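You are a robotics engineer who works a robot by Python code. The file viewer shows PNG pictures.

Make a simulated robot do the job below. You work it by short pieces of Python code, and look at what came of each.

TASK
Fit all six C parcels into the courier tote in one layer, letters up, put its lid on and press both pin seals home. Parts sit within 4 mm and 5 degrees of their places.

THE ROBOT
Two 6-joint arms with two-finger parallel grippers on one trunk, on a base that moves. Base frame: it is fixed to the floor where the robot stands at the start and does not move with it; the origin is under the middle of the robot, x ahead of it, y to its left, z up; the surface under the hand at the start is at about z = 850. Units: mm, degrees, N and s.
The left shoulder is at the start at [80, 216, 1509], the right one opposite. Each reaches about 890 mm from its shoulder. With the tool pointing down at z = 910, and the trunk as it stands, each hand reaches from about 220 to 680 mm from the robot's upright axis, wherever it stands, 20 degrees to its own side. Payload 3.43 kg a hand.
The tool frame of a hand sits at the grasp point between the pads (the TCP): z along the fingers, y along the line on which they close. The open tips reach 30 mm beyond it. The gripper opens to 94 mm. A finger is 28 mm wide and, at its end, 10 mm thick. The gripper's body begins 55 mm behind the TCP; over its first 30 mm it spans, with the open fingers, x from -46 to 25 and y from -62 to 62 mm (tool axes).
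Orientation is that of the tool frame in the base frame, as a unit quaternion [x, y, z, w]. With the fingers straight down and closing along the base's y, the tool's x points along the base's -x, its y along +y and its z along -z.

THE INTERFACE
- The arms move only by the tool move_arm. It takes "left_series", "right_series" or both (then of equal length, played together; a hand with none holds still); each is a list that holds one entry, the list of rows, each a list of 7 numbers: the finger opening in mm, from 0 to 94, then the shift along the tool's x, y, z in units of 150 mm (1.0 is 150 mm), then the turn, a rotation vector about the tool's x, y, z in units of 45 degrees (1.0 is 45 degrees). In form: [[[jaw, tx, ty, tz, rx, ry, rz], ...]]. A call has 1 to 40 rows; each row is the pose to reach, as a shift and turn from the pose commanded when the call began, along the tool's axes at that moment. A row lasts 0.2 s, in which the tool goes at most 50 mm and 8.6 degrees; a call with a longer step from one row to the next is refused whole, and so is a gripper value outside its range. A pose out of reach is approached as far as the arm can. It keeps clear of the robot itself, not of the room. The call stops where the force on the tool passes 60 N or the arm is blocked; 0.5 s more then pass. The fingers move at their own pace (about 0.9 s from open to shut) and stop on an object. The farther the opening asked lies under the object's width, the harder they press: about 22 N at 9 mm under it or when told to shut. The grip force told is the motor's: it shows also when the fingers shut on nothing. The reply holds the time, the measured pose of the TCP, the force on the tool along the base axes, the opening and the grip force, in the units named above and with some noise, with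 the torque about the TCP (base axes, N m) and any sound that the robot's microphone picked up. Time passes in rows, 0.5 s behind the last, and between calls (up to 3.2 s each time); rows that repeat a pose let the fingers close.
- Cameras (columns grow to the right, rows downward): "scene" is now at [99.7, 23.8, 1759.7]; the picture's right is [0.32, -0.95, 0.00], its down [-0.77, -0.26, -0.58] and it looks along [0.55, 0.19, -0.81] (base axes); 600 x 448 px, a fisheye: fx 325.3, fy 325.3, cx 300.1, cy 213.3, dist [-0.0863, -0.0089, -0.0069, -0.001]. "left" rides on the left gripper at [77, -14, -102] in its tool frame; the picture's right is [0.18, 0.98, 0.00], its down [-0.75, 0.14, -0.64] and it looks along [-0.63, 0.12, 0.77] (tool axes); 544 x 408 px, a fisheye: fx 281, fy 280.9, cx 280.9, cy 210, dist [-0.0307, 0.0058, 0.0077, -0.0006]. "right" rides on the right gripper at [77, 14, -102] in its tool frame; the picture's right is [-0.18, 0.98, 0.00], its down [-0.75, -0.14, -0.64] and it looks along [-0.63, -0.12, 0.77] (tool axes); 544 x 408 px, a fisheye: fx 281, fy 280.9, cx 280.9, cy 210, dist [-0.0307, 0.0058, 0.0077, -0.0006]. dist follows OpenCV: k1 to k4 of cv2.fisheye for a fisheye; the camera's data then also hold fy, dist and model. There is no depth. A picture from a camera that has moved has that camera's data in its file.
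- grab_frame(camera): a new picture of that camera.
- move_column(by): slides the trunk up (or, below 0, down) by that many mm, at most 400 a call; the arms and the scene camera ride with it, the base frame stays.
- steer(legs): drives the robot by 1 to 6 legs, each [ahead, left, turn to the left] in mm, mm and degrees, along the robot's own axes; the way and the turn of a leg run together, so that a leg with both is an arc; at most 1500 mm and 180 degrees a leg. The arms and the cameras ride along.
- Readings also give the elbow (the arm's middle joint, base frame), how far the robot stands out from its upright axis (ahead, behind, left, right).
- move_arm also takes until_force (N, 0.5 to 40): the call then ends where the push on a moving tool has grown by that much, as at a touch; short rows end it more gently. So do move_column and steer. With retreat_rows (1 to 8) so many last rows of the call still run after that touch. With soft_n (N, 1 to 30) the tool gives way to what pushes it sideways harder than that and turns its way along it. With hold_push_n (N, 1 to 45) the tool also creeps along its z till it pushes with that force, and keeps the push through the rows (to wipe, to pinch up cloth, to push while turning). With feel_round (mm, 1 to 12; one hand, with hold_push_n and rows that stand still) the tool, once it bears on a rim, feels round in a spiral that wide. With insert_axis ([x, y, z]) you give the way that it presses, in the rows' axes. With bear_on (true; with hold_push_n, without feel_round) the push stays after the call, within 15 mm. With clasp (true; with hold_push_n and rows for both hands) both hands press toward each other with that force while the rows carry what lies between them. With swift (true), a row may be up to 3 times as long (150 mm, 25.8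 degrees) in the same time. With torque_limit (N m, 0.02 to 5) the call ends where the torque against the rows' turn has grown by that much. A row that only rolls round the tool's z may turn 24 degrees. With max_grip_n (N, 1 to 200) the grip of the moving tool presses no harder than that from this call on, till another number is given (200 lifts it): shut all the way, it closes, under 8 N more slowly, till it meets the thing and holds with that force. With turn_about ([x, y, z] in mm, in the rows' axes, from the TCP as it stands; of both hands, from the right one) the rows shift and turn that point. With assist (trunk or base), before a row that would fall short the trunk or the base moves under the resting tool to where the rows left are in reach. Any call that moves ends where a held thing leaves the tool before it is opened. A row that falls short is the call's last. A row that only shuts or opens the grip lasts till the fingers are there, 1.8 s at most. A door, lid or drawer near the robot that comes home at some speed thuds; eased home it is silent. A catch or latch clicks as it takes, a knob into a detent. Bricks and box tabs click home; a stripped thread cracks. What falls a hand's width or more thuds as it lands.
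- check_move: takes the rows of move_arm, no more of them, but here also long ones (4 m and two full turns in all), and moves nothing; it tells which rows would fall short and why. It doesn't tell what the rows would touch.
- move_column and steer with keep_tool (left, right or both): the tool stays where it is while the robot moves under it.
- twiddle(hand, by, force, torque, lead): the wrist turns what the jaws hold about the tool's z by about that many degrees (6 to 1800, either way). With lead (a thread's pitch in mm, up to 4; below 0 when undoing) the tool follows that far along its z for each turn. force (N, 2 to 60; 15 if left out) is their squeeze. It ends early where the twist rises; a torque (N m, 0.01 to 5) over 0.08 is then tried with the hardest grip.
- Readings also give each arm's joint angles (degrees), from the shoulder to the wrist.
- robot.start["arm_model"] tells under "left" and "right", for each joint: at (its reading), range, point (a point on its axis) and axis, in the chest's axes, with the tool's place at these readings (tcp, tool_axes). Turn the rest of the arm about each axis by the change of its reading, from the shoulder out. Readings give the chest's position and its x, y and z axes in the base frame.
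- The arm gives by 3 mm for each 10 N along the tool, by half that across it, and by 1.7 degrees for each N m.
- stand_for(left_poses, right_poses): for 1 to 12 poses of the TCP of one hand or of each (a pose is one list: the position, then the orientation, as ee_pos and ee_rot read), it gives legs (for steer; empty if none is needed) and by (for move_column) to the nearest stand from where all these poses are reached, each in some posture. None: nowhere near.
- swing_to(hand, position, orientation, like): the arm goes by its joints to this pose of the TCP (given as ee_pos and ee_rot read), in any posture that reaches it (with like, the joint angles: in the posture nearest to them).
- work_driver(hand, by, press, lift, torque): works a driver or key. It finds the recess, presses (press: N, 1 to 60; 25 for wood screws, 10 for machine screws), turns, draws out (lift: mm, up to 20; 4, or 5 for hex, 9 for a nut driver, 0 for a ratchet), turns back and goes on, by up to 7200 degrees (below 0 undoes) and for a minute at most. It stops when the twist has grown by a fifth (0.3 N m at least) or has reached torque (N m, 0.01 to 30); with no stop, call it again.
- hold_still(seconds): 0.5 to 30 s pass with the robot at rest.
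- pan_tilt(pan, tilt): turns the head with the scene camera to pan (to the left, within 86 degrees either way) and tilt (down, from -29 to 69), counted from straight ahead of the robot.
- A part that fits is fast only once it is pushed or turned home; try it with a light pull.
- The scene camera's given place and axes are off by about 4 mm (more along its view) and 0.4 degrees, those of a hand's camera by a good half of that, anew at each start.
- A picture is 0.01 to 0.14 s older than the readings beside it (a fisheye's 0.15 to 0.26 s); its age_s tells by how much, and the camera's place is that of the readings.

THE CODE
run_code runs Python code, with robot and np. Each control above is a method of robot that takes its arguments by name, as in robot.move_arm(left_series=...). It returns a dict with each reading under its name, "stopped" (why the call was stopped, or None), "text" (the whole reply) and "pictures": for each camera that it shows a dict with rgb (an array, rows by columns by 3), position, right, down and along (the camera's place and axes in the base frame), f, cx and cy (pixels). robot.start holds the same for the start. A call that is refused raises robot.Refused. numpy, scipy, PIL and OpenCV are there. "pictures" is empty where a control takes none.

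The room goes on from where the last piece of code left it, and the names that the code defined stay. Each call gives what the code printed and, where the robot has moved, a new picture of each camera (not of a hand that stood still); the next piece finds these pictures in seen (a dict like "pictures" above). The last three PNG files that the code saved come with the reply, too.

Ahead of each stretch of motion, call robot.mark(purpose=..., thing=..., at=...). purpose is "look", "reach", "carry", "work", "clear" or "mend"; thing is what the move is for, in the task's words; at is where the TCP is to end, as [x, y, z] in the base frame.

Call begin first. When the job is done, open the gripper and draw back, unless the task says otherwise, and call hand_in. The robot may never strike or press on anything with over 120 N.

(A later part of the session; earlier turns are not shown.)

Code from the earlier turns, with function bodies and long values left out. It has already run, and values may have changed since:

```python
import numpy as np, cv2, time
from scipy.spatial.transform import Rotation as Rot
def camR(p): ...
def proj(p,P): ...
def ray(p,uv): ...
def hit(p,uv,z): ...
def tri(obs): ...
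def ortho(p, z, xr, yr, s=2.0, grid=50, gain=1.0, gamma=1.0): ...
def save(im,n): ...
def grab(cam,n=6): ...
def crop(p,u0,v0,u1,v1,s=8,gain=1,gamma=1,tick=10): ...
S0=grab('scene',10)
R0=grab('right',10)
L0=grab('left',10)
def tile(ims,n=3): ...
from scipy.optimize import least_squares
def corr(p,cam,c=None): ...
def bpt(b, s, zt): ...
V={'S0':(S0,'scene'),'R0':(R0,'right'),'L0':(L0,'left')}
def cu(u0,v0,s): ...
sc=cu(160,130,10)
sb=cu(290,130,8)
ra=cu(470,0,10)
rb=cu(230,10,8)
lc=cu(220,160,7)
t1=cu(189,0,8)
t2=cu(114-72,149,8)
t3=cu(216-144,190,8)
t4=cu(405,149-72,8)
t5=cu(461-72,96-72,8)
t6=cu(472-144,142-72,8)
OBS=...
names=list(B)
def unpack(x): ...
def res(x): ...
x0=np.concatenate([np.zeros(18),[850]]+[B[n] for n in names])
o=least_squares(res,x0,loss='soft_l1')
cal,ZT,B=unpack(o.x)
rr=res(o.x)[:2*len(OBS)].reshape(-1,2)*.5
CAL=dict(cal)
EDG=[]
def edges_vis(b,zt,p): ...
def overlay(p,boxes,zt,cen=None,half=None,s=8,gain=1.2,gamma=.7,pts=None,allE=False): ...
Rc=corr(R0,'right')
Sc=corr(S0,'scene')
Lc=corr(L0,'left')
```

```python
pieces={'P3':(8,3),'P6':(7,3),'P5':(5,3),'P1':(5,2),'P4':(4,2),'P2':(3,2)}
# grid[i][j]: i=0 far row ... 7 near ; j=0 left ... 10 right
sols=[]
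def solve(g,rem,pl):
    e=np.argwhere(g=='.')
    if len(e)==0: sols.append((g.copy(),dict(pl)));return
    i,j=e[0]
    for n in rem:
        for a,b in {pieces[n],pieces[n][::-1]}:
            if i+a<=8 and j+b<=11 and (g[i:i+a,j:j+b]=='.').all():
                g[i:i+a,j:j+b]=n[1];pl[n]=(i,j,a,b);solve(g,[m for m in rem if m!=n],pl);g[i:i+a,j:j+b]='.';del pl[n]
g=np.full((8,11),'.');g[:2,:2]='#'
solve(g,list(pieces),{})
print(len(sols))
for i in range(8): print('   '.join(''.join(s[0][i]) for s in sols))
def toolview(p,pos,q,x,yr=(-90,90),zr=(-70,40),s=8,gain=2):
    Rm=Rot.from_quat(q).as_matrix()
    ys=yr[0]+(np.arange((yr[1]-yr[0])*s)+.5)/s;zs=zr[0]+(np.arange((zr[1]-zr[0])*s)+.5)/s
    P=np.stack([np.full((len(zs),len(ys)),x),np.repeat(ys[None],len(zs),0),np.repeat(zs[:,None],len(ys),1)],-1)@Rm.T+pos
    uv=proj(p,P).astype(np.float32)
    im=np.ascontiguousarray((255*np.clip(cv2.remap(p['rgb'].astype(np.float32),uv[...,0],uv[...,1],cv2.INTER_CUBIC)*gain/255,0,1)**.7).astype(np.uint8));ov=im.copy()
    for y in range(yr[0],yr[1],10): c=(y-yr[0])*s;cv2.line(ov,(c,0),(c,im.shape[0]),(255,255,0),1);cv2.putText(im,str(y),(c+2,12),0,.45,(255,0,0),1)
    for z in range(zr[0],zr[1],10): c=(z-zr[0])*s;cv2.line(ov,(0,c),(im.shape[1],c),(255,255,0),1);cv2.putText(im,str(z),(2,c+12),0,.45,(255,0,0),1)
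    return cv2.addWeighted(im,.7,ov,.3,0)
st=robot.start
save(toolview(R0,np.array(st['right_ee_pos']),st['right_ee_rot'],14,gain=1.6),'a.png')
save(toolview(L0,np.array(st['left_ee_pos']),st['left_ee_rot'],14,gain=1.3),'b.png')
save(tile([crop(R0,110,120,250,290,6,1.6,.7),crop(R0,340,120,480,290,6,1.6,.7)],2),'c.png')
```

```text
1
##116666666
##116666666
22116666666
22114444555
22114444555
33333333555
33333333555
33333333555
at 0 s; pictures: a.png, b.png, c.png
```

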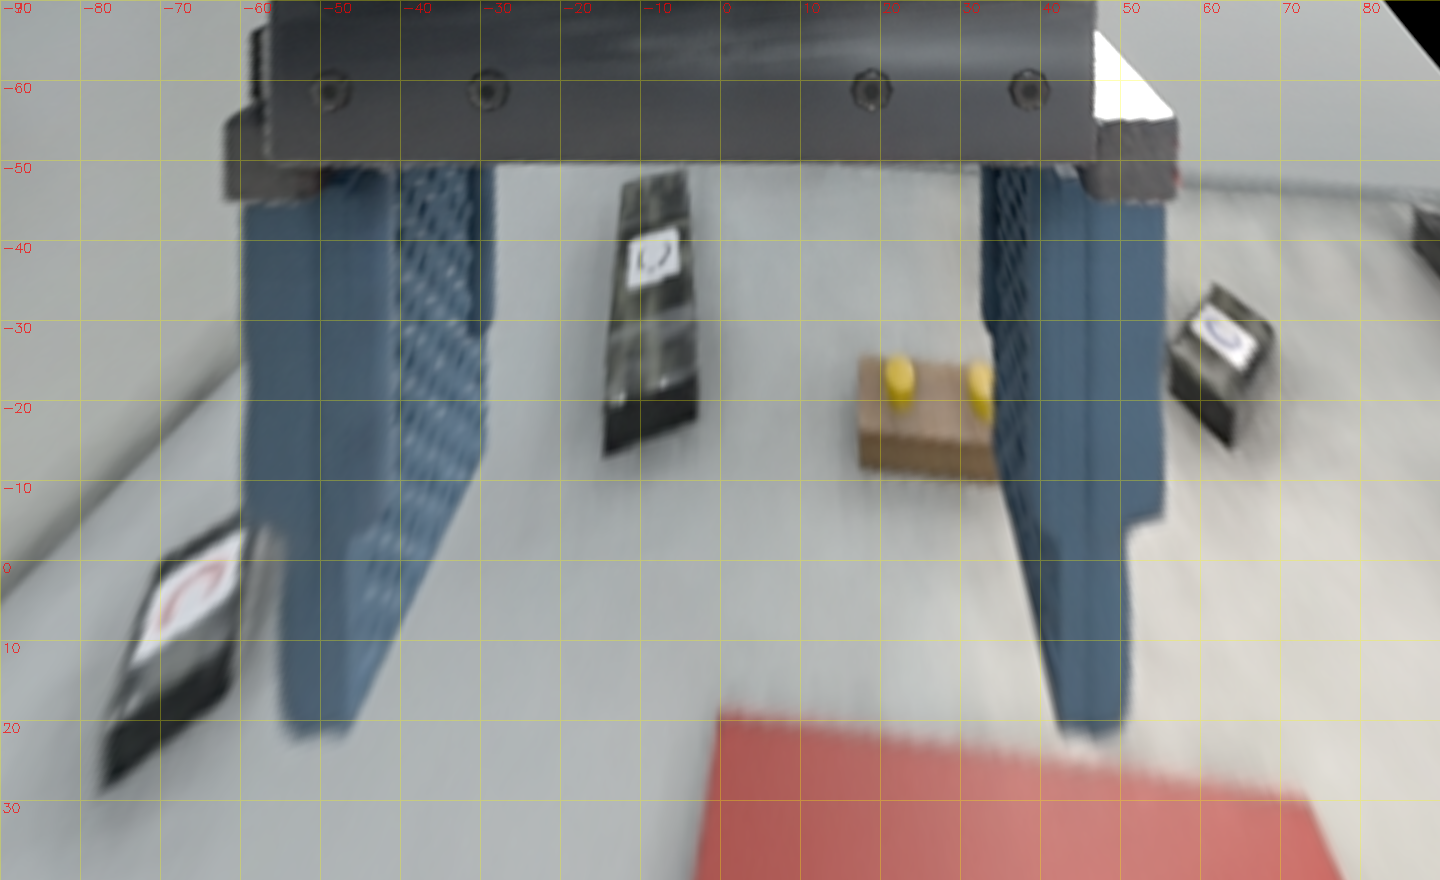

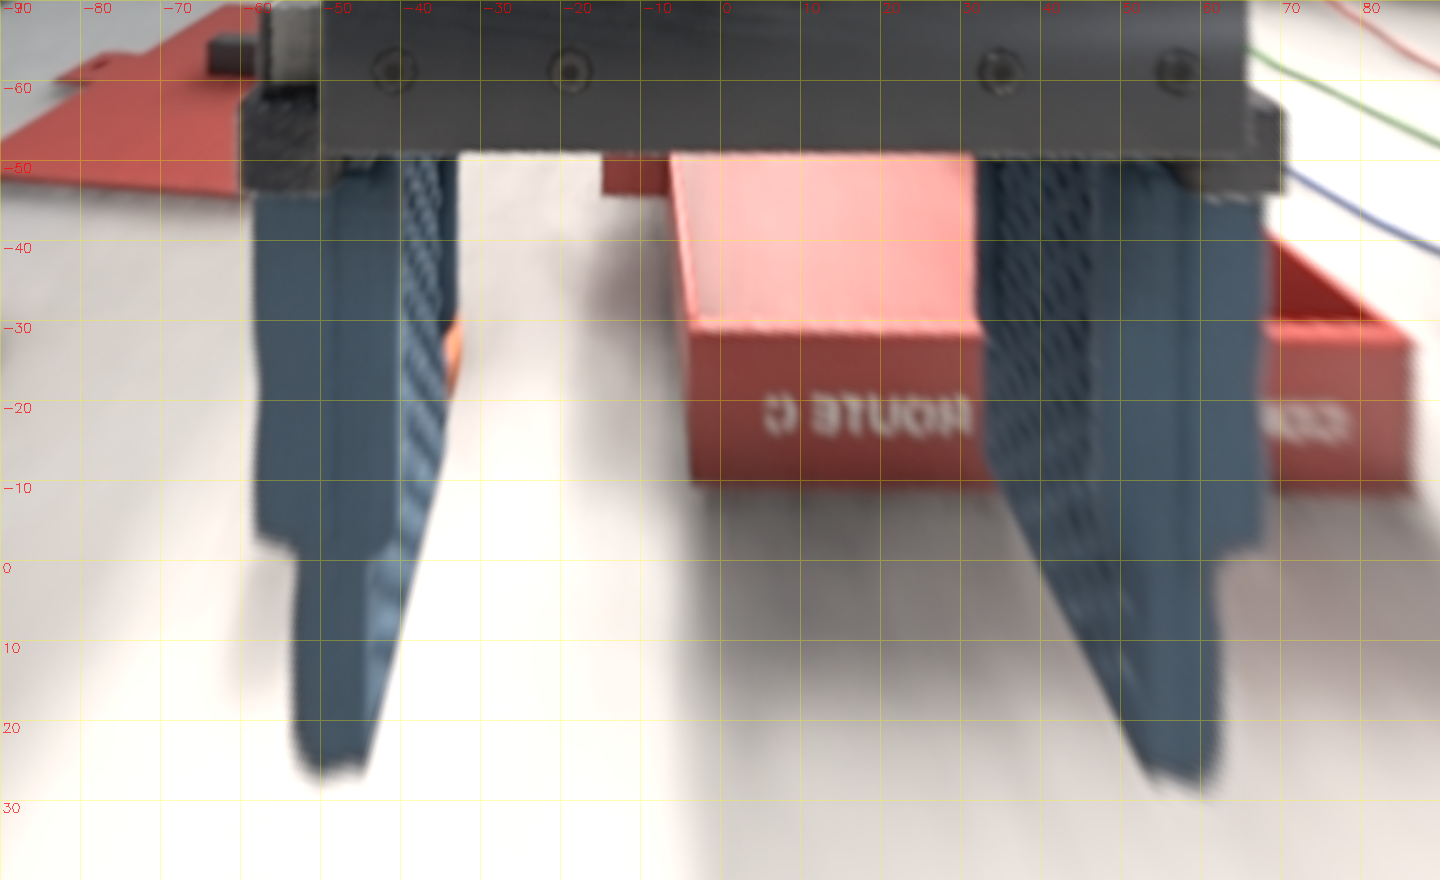

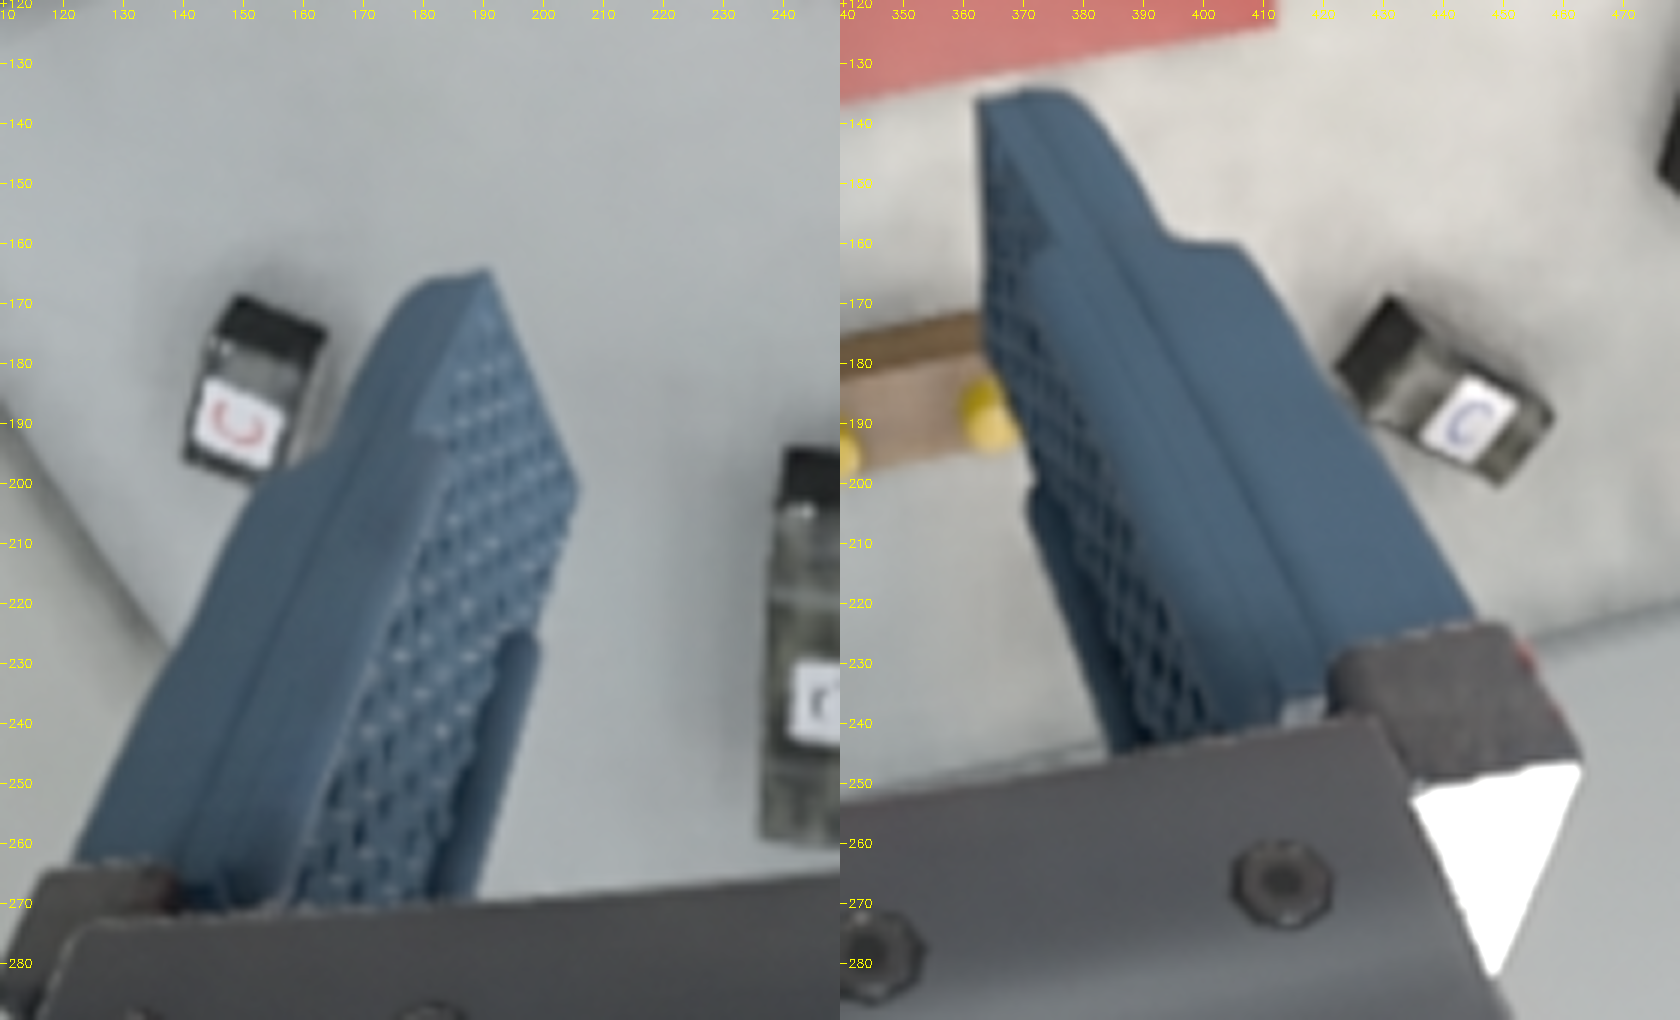

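```python
save(tile([crop(L0,110,110,250,290,5,1.3,.7),crop(L0,340,140,480,320,5,1.3,.7),crop(R0,95,255,235,345,5,1.6,.7),crop(R0,330,225,470,325,5,1.6,.7)],2),'a.png')
save(tile([crop(L0,60,220,230,320,5,1.6,.6),crop(L0,370,250,500,350,5,1.6,.6),crop(L0,460,190,544,310,5,1,1),crop(S0,110,195,160,245,10,1,1)],2),'b.png')
print('back edge',hit(Sc,[[200,139],[290,149],[390,172],[444,185]],852), hit(Rc,[[470,225],[540,204],[250,262]],852))
def height_of(p,base,uvtop):
    d=ray(p,uvtop);t=((np.array(base[:2])-p['position'][:2])@d[:2])/(d[:2]@d[:2]);return p['position']+d*t
print('white roll top',tri([(Sc,(127.5,211.5)),(Lc,(521,278))]))
b=hit(Sc,(305.5,171.5),852);print('dark roll',b,height_of(Sc,b,(305.5,153)))
b=hit(Rc,(114,81),870);print('spindle',b,height_of(Rc,b,(59,117)))
for x in (860,880,900,920,940):
    d=ray(Sc,[[200,91],[313,100]]);print(x,Sc['position']+d*((x-Sc['position'][0])/d[:,0])[:,None])
    d=ray(Rc,[[475,358],[535,327]]);print('   R',Rc['position']+d*((x-Rc['position'][0])/d[:,0])[:,None])
print('chest edge',hit(Sc,[[300,386],[200,355],[400,411]],1600))
```

```text
back edge [[ 947.81  776.89  852.  ]
 [1001.34  369.71  852.  ]
 [1016.    -44.84  852.  ]
 [1034.03 -279.84  852.  ]] [[985.63 492.79 852.  ]
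 [964.46 762.27 852.  ]
 [993.21 -61.41 852.  ]]
white roll top (array([449.46, 776.89, 955.31]), [array([-0.54,  0.4 ]), array([-1.44,  1.04])])
dark roll [902.11 270.42 852.  ] [901.65 271.89 950.79]
spindle [ 524.21 -169.72  870.  ] [ 525.85 -169.59 1014.62]
860 [[ 860.    643.1  1188.68]
 [ 860.    239.17 1220.61]]
   R [[ 860.    291.72 1196.05]
 [ 860.    410.44 1187.58]]
880 [[ 880.    659.43 1173.58]
 [ 880.    244.92 1206.34]]
   R [[ 880.    302.47 1191.83]
 [ 880.    427.88 1182.87]]
900 [[ 900.    675.76 1158.48]
 [ 900.    250.66 1192.08]]
   R [[ 900.    313.22 1187.6 ]
 [ 900.    445.32 1178.17]]
920 [[ 920.    692.09 1143.38]
 [ 920.    256.41 1177.82]]
   R [[ 920.    323.97 1183.37]
 [ 920.    462.76 1173.46]]
940 [[ 940.    708.43 1128.29]
 [ 940.    262.15 1163.56]]
   R [[ 940.    334.72 1179.14]
 [ 940.    480.2  1168.76]]
chest edge [[ 108.23   23.28 1600.  ]
 [ 104.32   77.38 1600.  ]
 [ 107.04  -31.18 1600.  ]]
at 0 s; pictures: a.png, b.png
```

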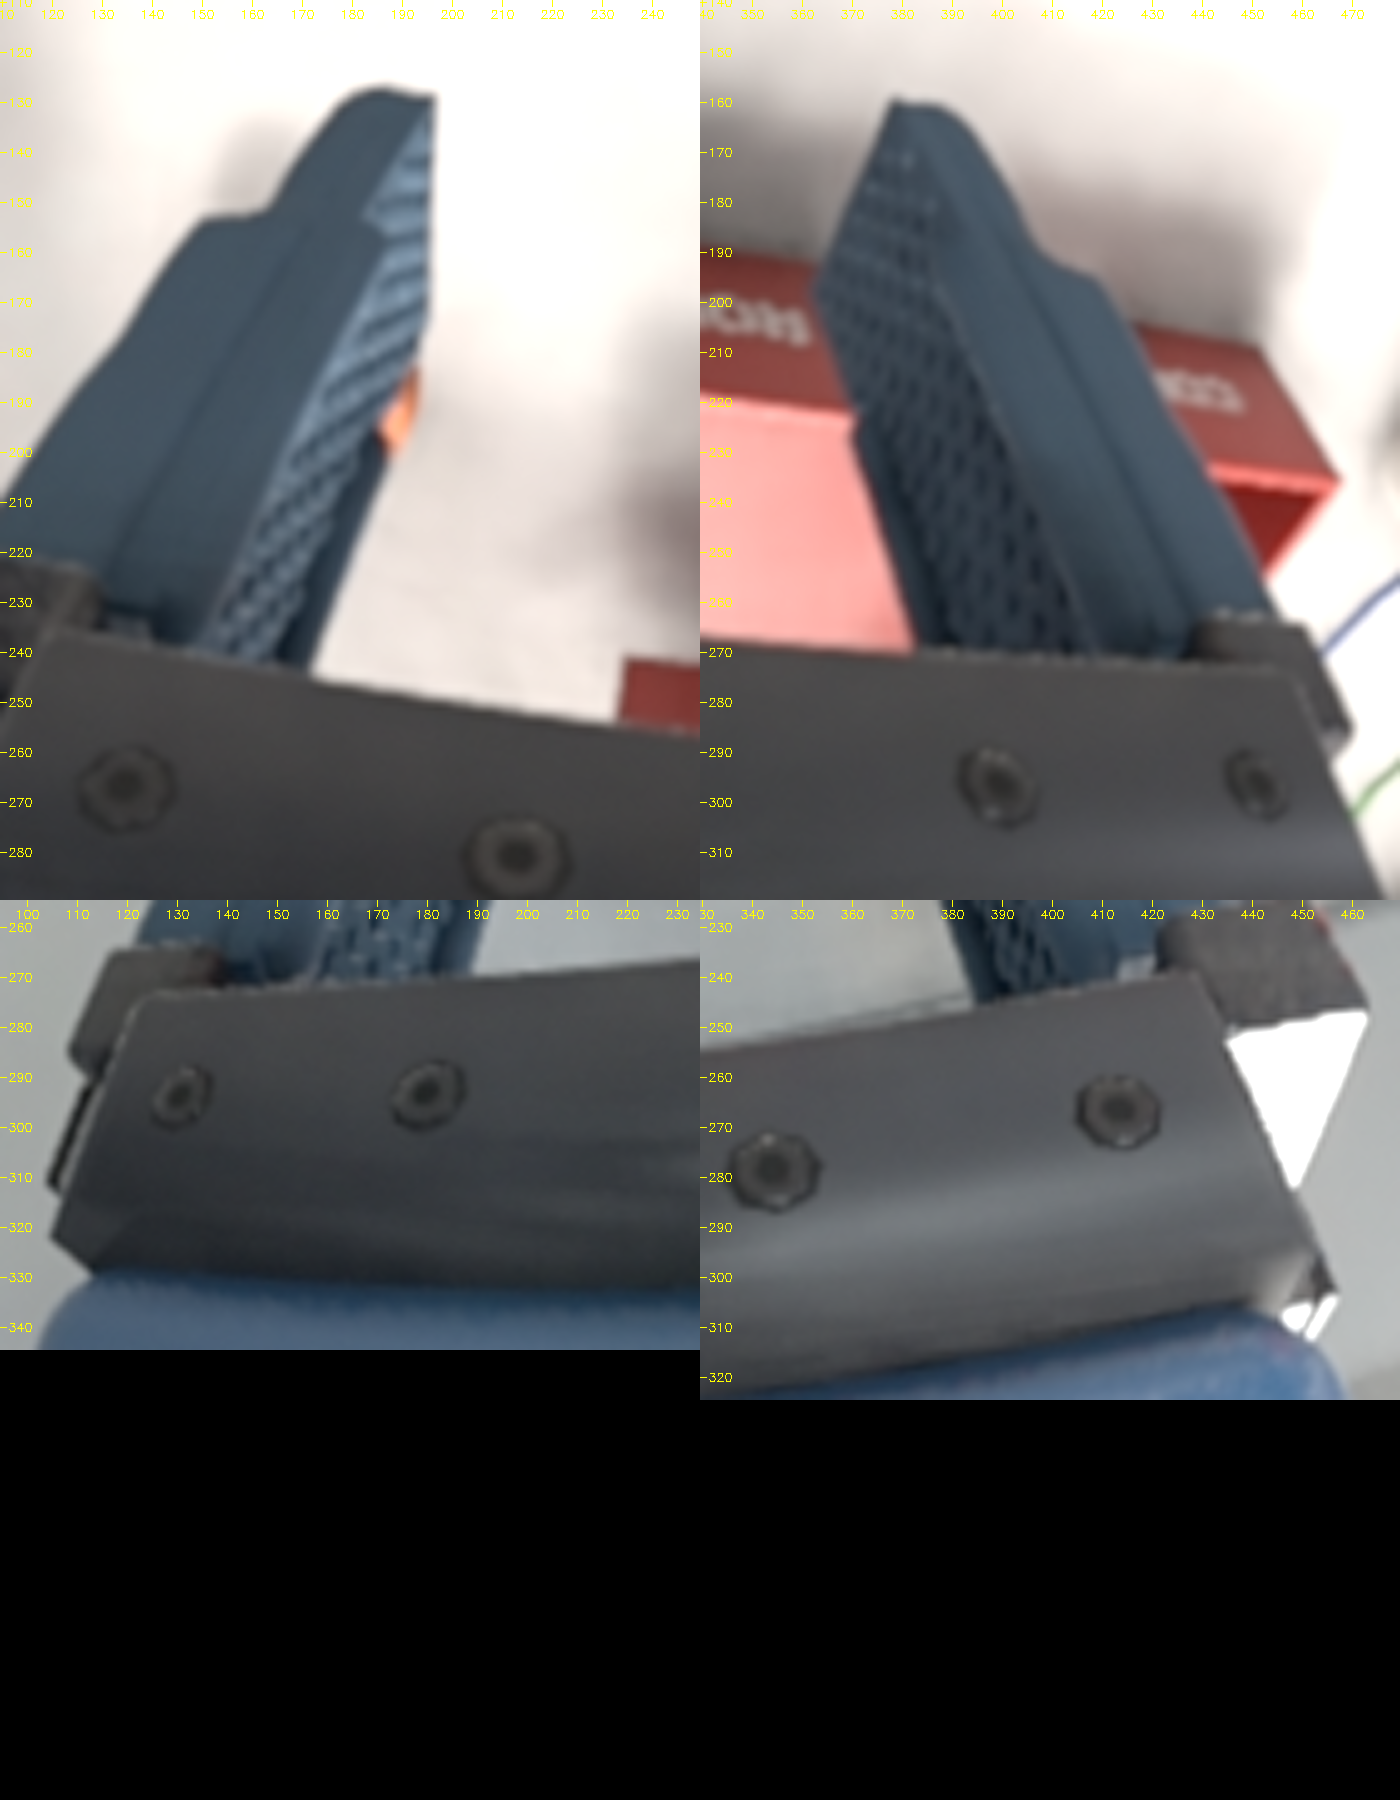

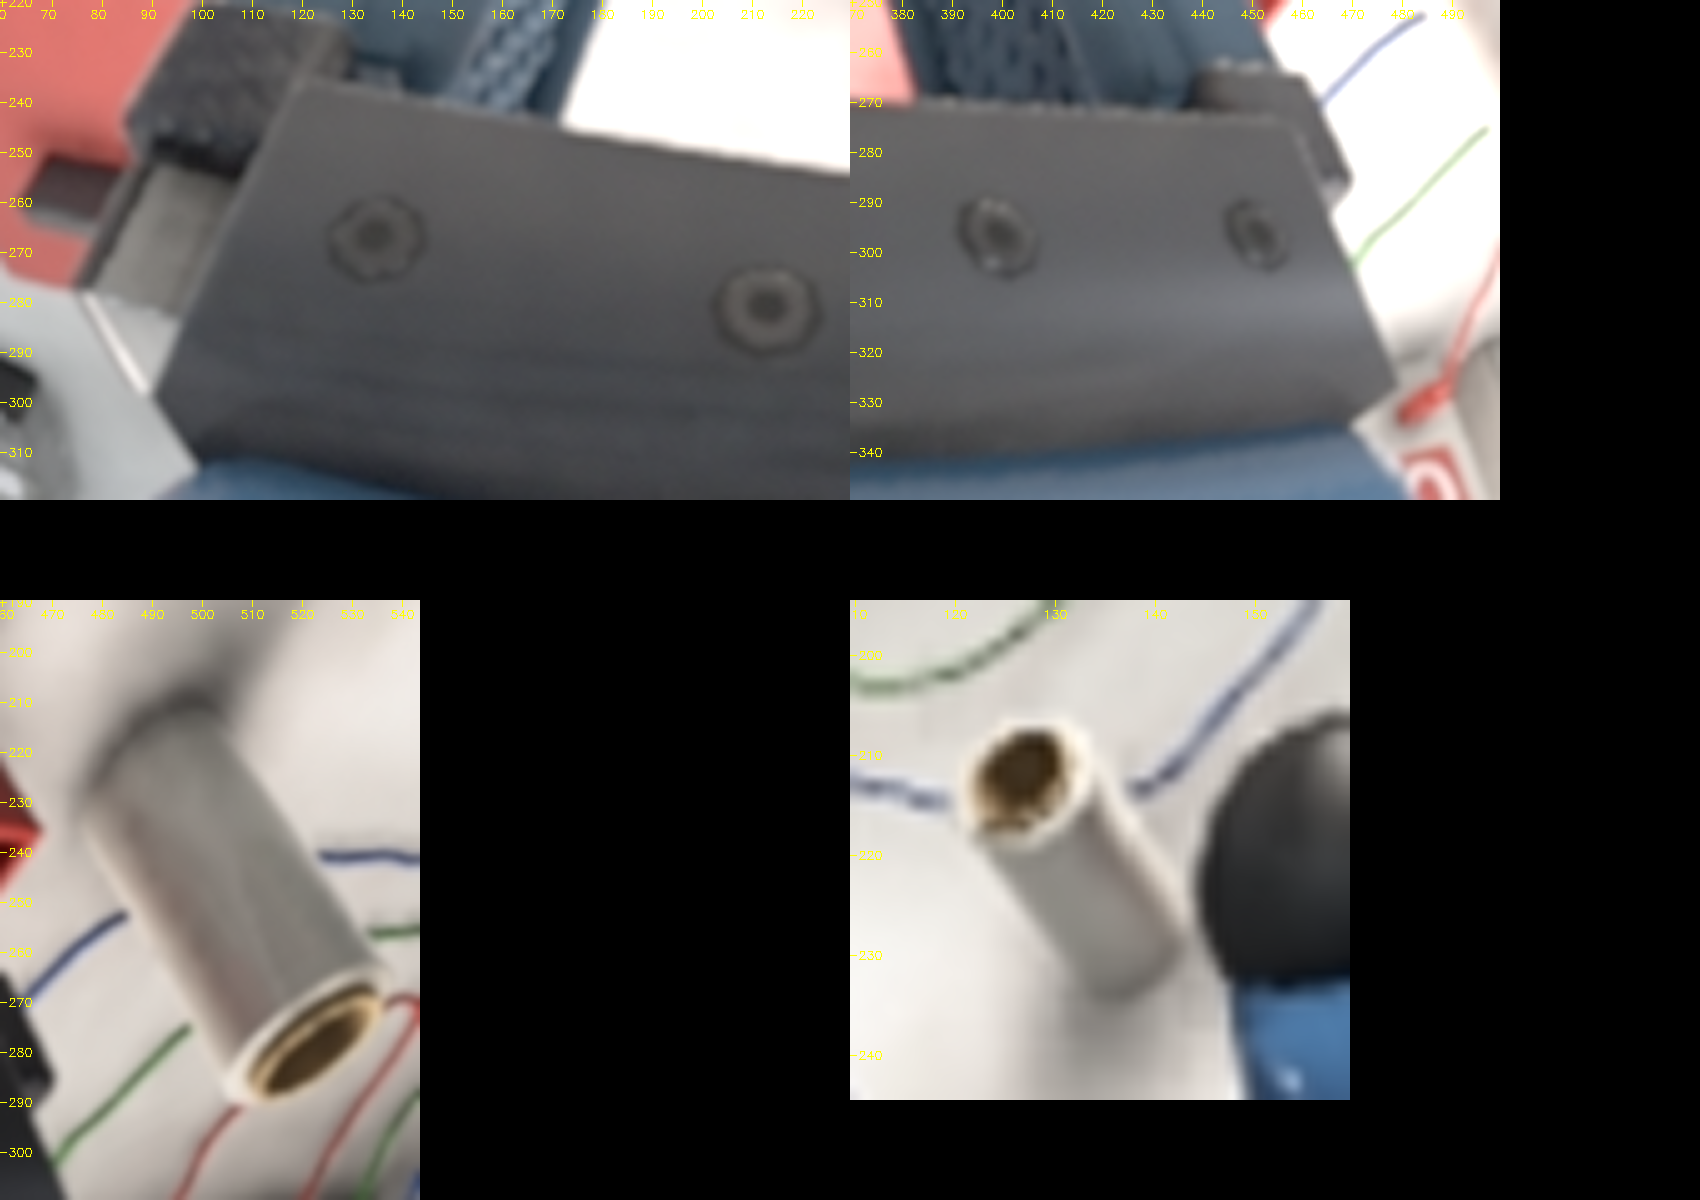

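```python
def Rq(q): return Rot.from_quat(q).as_matrix()
MNOM={}
for h,p in (('left',L0),('right',R0)):
    Rt=Rq(st[h+'_ee_rot']);MNOM[h]=(np.array([77,-14 if h=='left' else 14,-102.]),camR(p)@Rt)
    print(h,Rt.T@(p['position']-st[h+'_ee_pos']),MNOM[h][1])
def handcam(p,h,tp,tR,c=None):
    c=CAL[h] if c is None else c
    m,Rm=MNOM[h];q=dict(p);q['position']=np.asarray(tp)+tR@(m+c[:3]@Rm)
    q['right'],q['down'],q['along']=Rot.from_rotvec(np.radians(c[3:])).as_matrix().T@Rm@tR.T
    return q
GF={'left':[('tn',-1,(196.7,128.1)),('tf',-1,(195.7,173.5)),('tn',1,(377.9,158.9)),('tf',1,(361.9,197.5)),('so',-1,(134.7,266.9)),('si',-1,(213.1,281.1)),('si',1,(399.5,296.5)),('so',1,(451.3,296.1)),('bl',-1,(119.5,234.9)),('bl',1,(458.1,273.7)),('bu',-1,(90.1,299.1)),('bu',1,(479.3,326.3))],
'right':[('tn',-1,(190.7,164.0)),('tf',-1,(206.2,200.8)),('tn',1,(362.0,135.8)),('tf',1,(363.2,178.2)),('so',-1,(130.3,293.9)),('si',-1,(179.9,293.1)),('si',1,(344.3,278.5)),('so',1,(413.1,266.5)),('bl',-1,(122.5,273.3)),('bl',1,(428.9,239.1)),('bu',-1,(104.5,322.1))]}
G0=np.array([14,-14,47,30, 25,38,22,-66, 25,44,-58,-75.]);GS=np.array([1,1,.4,1.5,5,20,20,20,5,20,20,20.])
def gpt(g,k,s):
    return {'tn':(g[0],s*g[2],g[3]),'tf':(g[1],s*g[2],g[3]),'so':(g[4],s*g[5],g[7]),'si':(g[4],s*g[6],g[7]),'bl':(g[8],s*g[9],g[10]),'bu':(g[8],s*g[9],g[11])}[k]
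def gres(cal,g):
    r=[]
    for h in GF:
        q=handcam(L0,h,np.zeros(3),np.eye(3),cal[h])
        r+=[(proj(q,gpt(g,k,s))-uv)/(.4 if k[0]=='s' else .8) for k,s,uv in GF[h]]
    return np.concatenate(r+[(g-G0)/GS])
TP={'R0':(np.array([581.9,85.9,1168.2]),Rq([0,1,0,0])),'L0':(np.array([345.5,434.7,999.6]),Rq([-0.0004,1,0,0.0003]))}
def res2(x):
    cal,zt,b=unpack(x);g=x[-12:]
    vs={'S0':corr(S0,'scene',cal['scene']),'R0':handcam(R0,'right',*TP['R0'],cal['right']),'L0':handcam(L0,'left',*TP['L0'],cal['left'])}
    r=[(proj(vs[v],bpt(b[n],s,zt))-uv)/0.5 for n,v,s,uv in OBS]
    return np.concatenate(r+[gres(cal,g),cal['scene']/[3,3,6,.3,.3,.3],cal['left']/[2.5,2.5,4,.3,.3,.3],cal['right']/[2.5,2.5,4,.3,.3,.3],[(zt-850)/4]])
o2=least_squares(res2,np.concatenate([o.x,G0]),loss='soft_l1');cal,ZT,B=unpack(o2.x);GG=o2.x[-12:];CAL=dict(cal)
print(cal,ZT,GG);print(gres(cal,GG))
for n in names: print(n,B[n])
for h in GF: print(h,handcam(L0,h,np.zeros(3),np.eye(3))['position'])
AM=st['arm_model']
def fk(h,q,full=False):
    m=AM[h];Rr=np.eye(3);t=np.zeros(3);pts=[]
    for i in range(7):
        pt=np.array(m['point'][i]);pts.append(Rr@pt+t)
        if i==2: continue
        ax=np.array(m['axis'][i]);ax=ax/np.linalg.norm(ax)
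        Ri=Rot.from_rotvec(ax*np.radians(q[i]-m['at'][i])).as_matrix()
        t=t+Rr@(pt-Ri@pt);Rr=Rr@Ri
    P=Rr@np.array(m['tcp'])+t;Rt=Rr@np.array(m['tool_axes']).T
    return (P,Rt,pts) if full else (P,Rt)
for h in AM: print(h,[np.round(a) for a in fk(h,[0,0,0,0,0,0,0],True)[2]],fk(h,[0]*7)[0])
```

```text
left [  74.6   -12.4  -102.35] [[ 0.19  0.98 -0.  ]
 [-0.75  0.14 -0.64]
 [-0.63  0.12  0.77]]
right [  76.2   13.5 -102. ] [[-0.18  0.98  0.  ]
 [-0.75 -0.14 -0.64]
 [-0.63 -0.12  0.77]]
{'scene': array([ 1.59,  0.75, -1.89, -0.23,  0.19, -0.29]), 'left': array([-2.6 , -0.67,  7.83, -0.11, -0.3 ,  0.18]), 'right': array([ 1.44, -2.42, -1.03, -0.06,  0.2 , -0.08])} 853.1149310237412 [ 13.37 -13.51  47.07  29.42  24.84  38.16  20.94 -63.4   23.98  45.75 -54.87 -73.08]
[ 0.37  0.1   0.22 -0.42  0.15 -0.38 -0.52  0.67  0.06 -0.04  0.06  0.05  0.07 -0.09  0.04 -0.01  0.19  0.64 -0.69  0.13 -0.59 -0.6   0.15  0.22  0.13  0.04
  0.02  0.48  0.39 -0.05  0.28 -0.5   0.23 -0.11 -0.06  0.27 -0.05 -0.1   0.19  0.03  0.06  0.49 -0.78 -0.49 -0.65 -0.08 -0.63  0.49  0.16 -0.39 -0.03  0.01
 -0.05  0.13 -0.2   0.09  0.16  0.1 ]
tote [517.64 557.37   0.61 172.24 232.13  49.1 ]
lid [620.84 167.66   4.43 173.95 235.49   1.23]
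P1 [469.17  29.52  23.23  95.82  35.96  23.89]
P2 [ 732.38 -188.76  -38.19   53.7    32.87   23.24]
P3 [876.27 -26.05 -17.85 156.08  54.71  28.88]
P4 [826.98 361.02  58.38  67.83  33.39  30.75]
P5 [717.87 477.6   -7.96  95.52  53.88  32.7 ]
P6 [842.3  596.08  15.47 135.38  51.9   33.38]
P7 [667.17 626.37  84.61  89.49  53.32  29.7 ]
left [ 72.1  -15.71 -95.55]
right [  79.21   15.88 -101.23]
left [array([ 80., 216., 102.]), array([ 80., 216.,   0.]), array([  80.,  216., -109.]), array([ 117.,  216., -362.]), array([  80.,  216., -464.]), array([  80.,  216., -680.]), array([  80.,  216., -750.])] [  79.85  215.54 -884.66]
right [array([  80., -216.,  102.]), array([  80., -216.,    0.]), array([  80., -216., -109.]), array([ 117., -216., -362.]), array([  80., -216., -464.]), array([  80., -216., -680.]), array([  80., -216., -750.])] [  79.93 -215.75 -884.75]
at 0 s; pictures: none, as the robot has not moved
```

```python
def Rtool(psi,lean=0,roll=0):
    # psi: heading of the tool's -x axis; lean>0: fingers point forward along psi (wrist leans back)
    return Rot.from_euler('z',psi,degrees=True).as_matrix()@Rot.from_euler('y',-lean,degrees=True).as_matrix()@Rot.from_euler('x',roll,degrees=True).as_matrix()@np.diag([-1.,1,-1])
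def ik(h,P,Rt,stand,q0=None):
    X,Y,hd,zc=stand;Rb=Rot.from_euler('z',hd,degrees=True).as_matrix()
    Pc=Rb.T@(np.array(P,float)-[X,Y,zc]);Rc_=Rb.T@Rt
    idx=[0,1,3,4,5,6]
    if q0 is None:
        sh=np.array(AM[h]['point'][1]);a=np.degrees(np.arctan2(Pc[1]-sh[1],Pc[0]-sh[0]));ps=np.degrees(np.arctan2(-Rc_[1,0],-Rc_[0,0]))
        q0=np.array([a if h=='left' else -a,30,0,70,0,-100,0.]);q0[6]=(ps-a+180)%360-180
    def f(x):
        q=np.zeros(7);q[idx]=x;p,R_=fk(h,q);return np.r_[p-Pc,200*Rot.from_matrix(R_@Rc_.T).as_rotvec()]
    s=least_squares(f,np.array(q0)[idx]);q=np.zeros(7);q[idx]=s.x
    return q,np.linalg.norm(s.fun)
L1,L2=np.hypot(37,362),np.hypot(37,318);a1=np.degrees(np.arctan2(37,362));a2=np.degrees(np.arctan2(37,318))
def planar(r,dz):
    D=np.hypot(r,dz)
    if D>L1+L2-1: return None
    e=180-np.degrees(np.arccos((L1**2+L2**2-D**2)/(2*L1*L2)))
    al=np.degrees(np.arccos((L1**2+D**2-L2**2)/(2*L1*D)))
    j2=np.degrees(np.arctan2(r,dz))-al-a1;j4=e+a1+a2
    return j2,j4
print(planar(344,304),planar(585,135))
for zc in (1509,1450,1400,1350,1300,1250):
    s=''
    for z in (895,930,970,1000):
        ok=[r for r in range(50,700,5) if (j:=planar(r,zc-z-205)) and sum(j)<114 and 25<j[1]<145 and j[0]>-64]
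        s+=f'  z{z}: {min(ok) if ok else None}-{max(ok) if ok else None}'
    print(zc,s)
def pose(P,psi): return list(map(float,P))+list(map(float,Rot.from_matrix(Rtool(psi)).as_quat()))
Lp=[pose((842,596,903),15),pose((565,520,965),90),pose((718,478,903),-8),pose((487,488,965),0),pose((827,361,900),58),pose((518,550,965),90)]
Rp=[pose((876,-26,900),-18),pose((475,590,965),90),pose((732,-189,893),-38),pose((528,642,960),0),pose((469,30,893),23),pose((525,610,960),0)]
print(robot.stand_for(left_poses=Lp)['text']);print(robot.stand_for(right_poses=Rp)['text']);print(robot.stand_for(left_poses=Lp,right_poses=Rp)['text'])
```

```text
(np.float64(-1.220137221989038), np.float64(108.4230374832434)) (np.float64(44.476422052352774), np.float64(69.86840333511589))
1509   z895: 50-540  z930: 50-565  z970: 50-590  z1000: 50-605
1450   z895: 50-580  z930: 50-600  z970: 50-620  z1000: 135-630
1400   z895: 50-610  z930: 85-625  z970: 480-640  z1000: 525-650
1350   z895: 125-630  z930: 500-645  z970: 550-655  z1000: 580-660
1300   z895: 520-645  z930: 560-655  z970: 595-665  z1000: 620-670
1250   z895: 575-660  z930: 605-670  z970: 630-675  z1000: 645-675
legs: None
by: None
legs: None
by: None
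legs: None
by: None
at 0 s; pictures: scene
```

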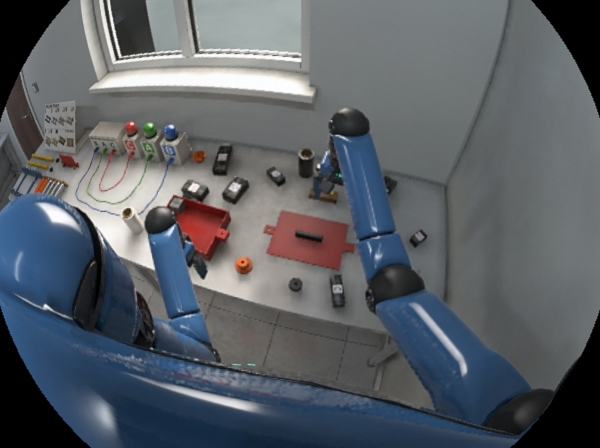

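```python
for nm,ps in zip(['P6','P6t','P5','P5t','P4','P4t'],Lp): print('L',nm,robot.stand_for(left_poses=[ps])['text'].replace('\n',' '))
for nm,ps in zip(['P3','P3t','P2','P2t','P1','P1t'],Rp): print('R',nm,robot.stand_for(right_poses=[ps])['text'].replace('\n',' '))
for x in (700,740,780,820,860,900,940): print(x,robot.stand_for(left_poses=[pose((x,400,903),0)])['text'].replace('\n',' '))
```

```text
L P6 legs: [[225.0, 300.0, 0.0]] by: -200.0
L P6t legs: [[75.0, 75.0, 0.0]] by: -100.0
L P5 legs: [[225.0, 75.0, 0.0]] by: -100.0
L P5t legs: [] by: -100.0
L P4 legs: [[225.0, 0.0, 0.0], [0.0, 0.0, -15.0]] by: -200.0
L P4t legs: [[75.0, 0.0, 0.0]] by: -100.0
R P3 legs: [[225.0, 150.0, 0.0], [0.0, 0.0, 15.0]] by: -200.0
R P3t legs: [[150.0, 450.0, 0.0]] by: 0.0
R P2 legs: [[150.0, 0.0, 0.0]] by: -200.0
R P2t legs: [[150.0, 525.0, 0.0]] by: -100.0
R P1 legs: [[75.0, 75.0, 0.0]] by: 0.0
R P1t legs: [[150.0, 450.0, 0.0]] by: -100.0
700 legs: [[150.0, 0.0, 0.0]] by: -200.0
740 legs: [[225.0, 75.0, 0.0]] by: -100.0
780 legs: [[225.0, 0.0, 0.0]] by: -200.0
820 legs: [[225.0, 150.0, 0.0]] by: -200.0
860 legs: [[225.0, 75.0, 0.0], [0.0, 0.0, -15.0]] by: -200.0
900 legs: [[225.0, 75.0, 0.0], [0.0, 0.0, -15.0]] by: -200.0
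940 legs: [[225.0, 75.0, 0.0], [0.0, 0.0, -15.0]] by: -200.0
at 0 s; pictures: scene
```

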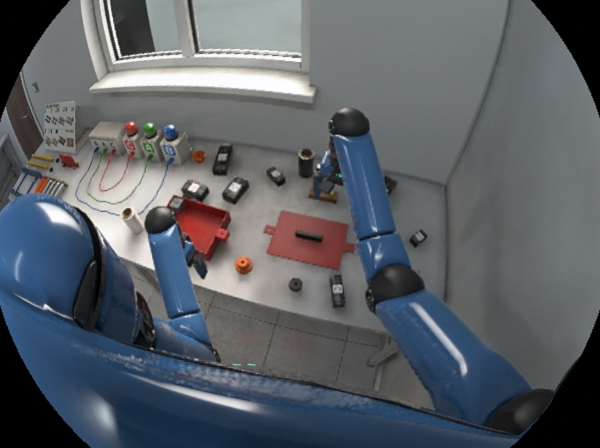

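```python
CMD={'left':[np.array([345.5,434.7,999.6]),Rtool(0),94.],'right':[np.array([581.9,85.9,1168.2]),Rtool(0),94.]}
def row(h,P,Rt,jaw,ref=None):
    p0,R0_=(CMD[h] if ref is None else ref)[:2]
    return [float(jaw)]+[float(v) for v in R0_.T@(np.array(P,float)-p0)/150]+[float(v) for v in np.degrees(Rot.from_matrix(R0_.T@Rt).as_rotvec())/45]
for r_ in (480,560):
  for a in (50,56,62,68,74):
    P=np.array([80+r_*np.cos(np.radians(a)),-216+r_*np.sin(np.radians(a)),970])
    rows=[row('right',P+[0,0,60],Rtool(20),94),row('right',P,Rtool(20),94)]
    lr=[row('left',(300,620,1050),Rtool(30),94)]*2
    print(r_,a,robot.check_move(right_series=[rows],left_series=[lr])['text'].replace('\n',' | '))
```

```text
480 50 every row is in reach
480 56 every row is in reach
480 62 right hand would fall short: row 1, 2 (row 1: the arm would meet the robot's body; short by 46.0 mm and 3.0 degrees; no clear posture reaches the last pose from here; it does with the base 0.0 mm ahead and 100.0 to the left; it does with the tool turned by [6.0, 14.0, 0.0] degrees about the base axes; with assist the robot looks for a place from which the rows are in reach)
480 68 right hand would fall short: row 1, 2 (row 1: joint 5 at its end (1 is at the shoulder); short by 331.0 mm and 18.0 degrees; no clear posture reaches the last pose from here; it does with the base -71.0 mm ahead and 71.0 to the left; it does with the tool turned by [13.0, 27.0, 0.0] degrees about the base axes; with assist the robot looks for a place from which the rows are in reach)
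480 74 right hand would fall short: row 1, 2 (row 1: joint 5 at its end (1 is at the shoulder); short by 390.0 mm and 19.0 degrees; no clear posture reaches the last pose from here; it does with the base -141.0 mm ahead and 141.0 to the left; with assist the robot looks for a place from which the rows are in reach)
560 50 every row is in reach
560 56 every row is in reach
560 62 right hand would fall short: row 1, 2 (row 1: the arm would meet the robot's body; short by 53.0 mm and 3.0 degrees; no clear posture reaches the last pose from here; it does with the base 0.0 mm ahead and 100.0 to the left; it does with the tool turned by [28.0, 10.0, 0.0] degrees about the base axes; with assist the robot looks for a place from which the rows are in reach)
560 68 right hand would fall short: row 1, 2 (row 1: the arm would meet the robot's body; short by 111.0 mm and 6.0 degrees; no clear posture reaches the last pose from here; it does with the base 0.0 mm ahead and 200.0 to the left; with assist the robot looks for a place from which the rows are in reach)
560 74 right hand would fall short: row 1, 2 (row 1: the arm would meet the robot's body; short by 169.0 mm and 8.0 degrees; no clear posture reaches the last pose from here; it does with the base -141.0 mm ahead and 141.0 to the left; with assist the robot looks for a place from which the rows are in reach)
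at 0 s; pictures: scene
```

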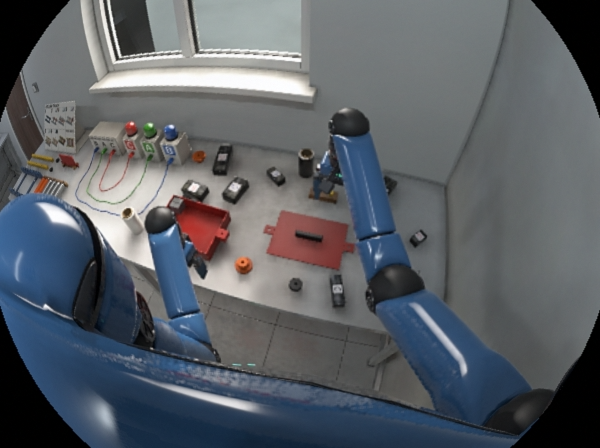

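```python
LOG=[]
def show(r,hs=('left','right')):
    LOG.append(r)
    print('t',r['t'],'stopped:',r['stopped'],'base',r['robot x, y, heading'],'chest',r['chest position'])
    for h in hs:
        Rt=Rq(r[h+'_ee_rot']);ps=np.degrees(np.arctan2(-Rt[1,0],-Rt[0,0]))
        print(' ',h,r[h+'_ee_pos'],'psi %.2f'%ps,'z-axis',np.round(Rt[:,2],4),'F',r[h+'_wrist_force'],'T',r[h+'_torque'],'gap',r[h+'_finger_gap'],r[h+'_finger_force'],'q',r[h+'_joint angles'])
    known=[k for k in r if k not in st and k not in('pictures',)]
    if known: print('  extra',{k:r[k] for k in known})
robot.mark(purpose='reach',thing='C parcel (long, red letter)',at=[535,764,999])
r=robot.steer(legs=[[190,330,0]]);show(r);print(r['text'])
for k,p in r['pictures'].items(): print(k,p['position'],p['along'])
```

```text
t 3.0 stopped: None base [191.0, 328.5, 0.5] chest [192.3, 334.0, 1508.6]
  left [535.0, 768.9, 998.7] psi 0.23 z-axis [ 0. -0. -1.] F [0.9, -0.1, -0.1] T [-0.02, 0.02, -0.04] gap 94.1 0.1 q [39.5, -1.1, 0.0, 108.4, 0.0, -107.3, -39.4]
  right [773.1, 421.0, 1167.9] psi 0.34 z-axis [-0. -0. -1.] F [-0.5, -0.4, 0.5] T [-0.01, 0.0, 0.01] gap 93.8 0.1 q [-31.0, 44.5, 0.0, 69.9, 0.0, -114.4, 31.0]
t: 3.0
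left_ee_pos: [535.0, 768.9, 998.7]
left_ee_rot: [-0.002, 1.0, -0.001, 0.001]
left_wrist_force: [0.9, -0.1, -0.1]
left_torque: [-0.02, 0.02, -0.04]
left_finger_gap: 94.1
left_finger_force: 0.1
left_joint angles: [39.5, -1.1, 0.0, 108.4, 0.0, -107.3, -39.4]
left_elbow: [291.7, 565.9, 1143.9]
right_ee_pos: [773.1, 421.0, 1167.9]
right_ee_rot: [-0.003, 1.0, -0.002, -0.001]
right_wrist_force: [-0.5, -0.4, 0.5]
right_torque: [-0.01, 0.0, 0.01]
right_finger_gap: 93.8
right_finger_force: 0.1
right_joint angles: [-31.0, 44.5, 0.0, 69.9, 0.0, -114.4, 31.0]
right_elbow: [511.0, 260.2, 1276.8]
trunk travel left (down, up): [-840.0, 0.0]
robot x, y, heading: [191.0, 328.5, 0.5]
stands out: [636.0, 385.0, 498.0, 365.0]
chest position: [192.3, 334.0, 1508.6]
chest axes: [[1.0, 0.005, -0.0011], [-0.005, 1.0, -0.0016], [0.0011, 0.0016, 1.0]]
head pan, tilt: [18.8, 54.5]
at 3 s; pictures: scene, right, left
```

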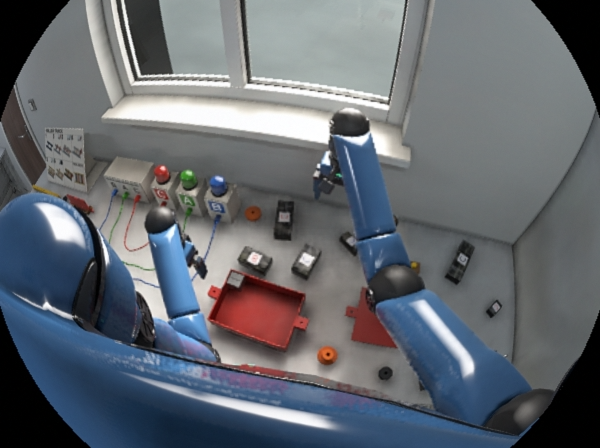

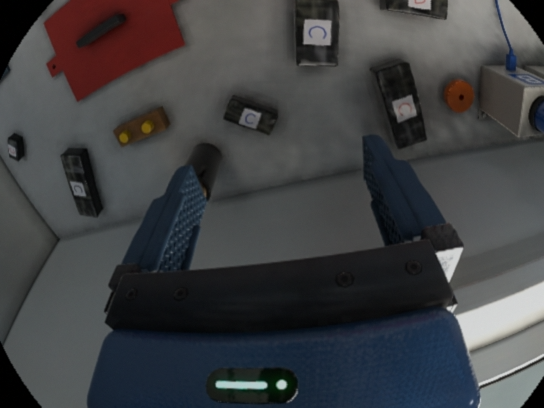

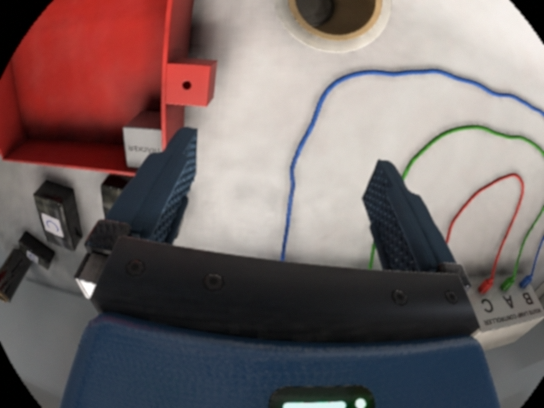

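```python
S1=grab('scene',10);R1=grab('right',10);L1=grab('left',10)
def given_mount(p,r,h):
    Rt=Rq(r[h+'_ee_rot']);return Rt.T@(p['position']-r[h+'_ee_pos']), np.degrees(Rot.from_matrix((camR(p)@Rt).T@MNOM[h][1]).as_rotvec())
print(given_mount(L1,r,'left'),given_mount(R1,r,'right'))
for k in seen: print(k,seen[k]['position'],{'scene':S1,'right':R1,'left':L1}[k]['position'])
print(S1['position'],S1['along'])
def tp(r,h): return np.array(r[h+'_ee_pos']),Rq(r[h+'_ee_rot'])
R1c=handcam(R1,'right',*tp(r,'right'));L1c=handcam(L1,'left',*tp(r,'left'));S1c=corr(S1,'scene')
save(tile([overlay(R1c,[B[n]],ZT,half=50,s=6) for n in ['P3','P4','P5','P6','P7','P2']]),'a.png')
save(overlay(S1c,[B[n] for n in ['tote','P5','P7','P6']],ZT,cen=(265,275),half=85,s=8,gain=1,gamma=.9),'b.png')
save(overlay(L1c,[B[n] for n in ['tote','P5','P7']],ZT,cen=(0,0),half=130,s=5,gain=1,gamma=.9),'c.png')
```

```text
(array([  75.56,  -15.5 , -101.62]), array([ 0.04,  0.02, -0.04])) (array([  76.52,   13.85, -101.5 ]), array([-0.15, -0.  ,  0.01]))
scene [ 291.2  357.6 1759.5] [ 291.2  357.6 1759.5]
right [ 696.7  434.8 1269.5] [ 696.7  434.8 1269.5]
left [ 459.3  753.3 1100.2] [ 459.3  753.3 1100.2]
[ 291.2  357.6 1759.5] [ 0.55  0.19 -0.82]
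at 3 s; pictures: a.png, b.png, c.png
```

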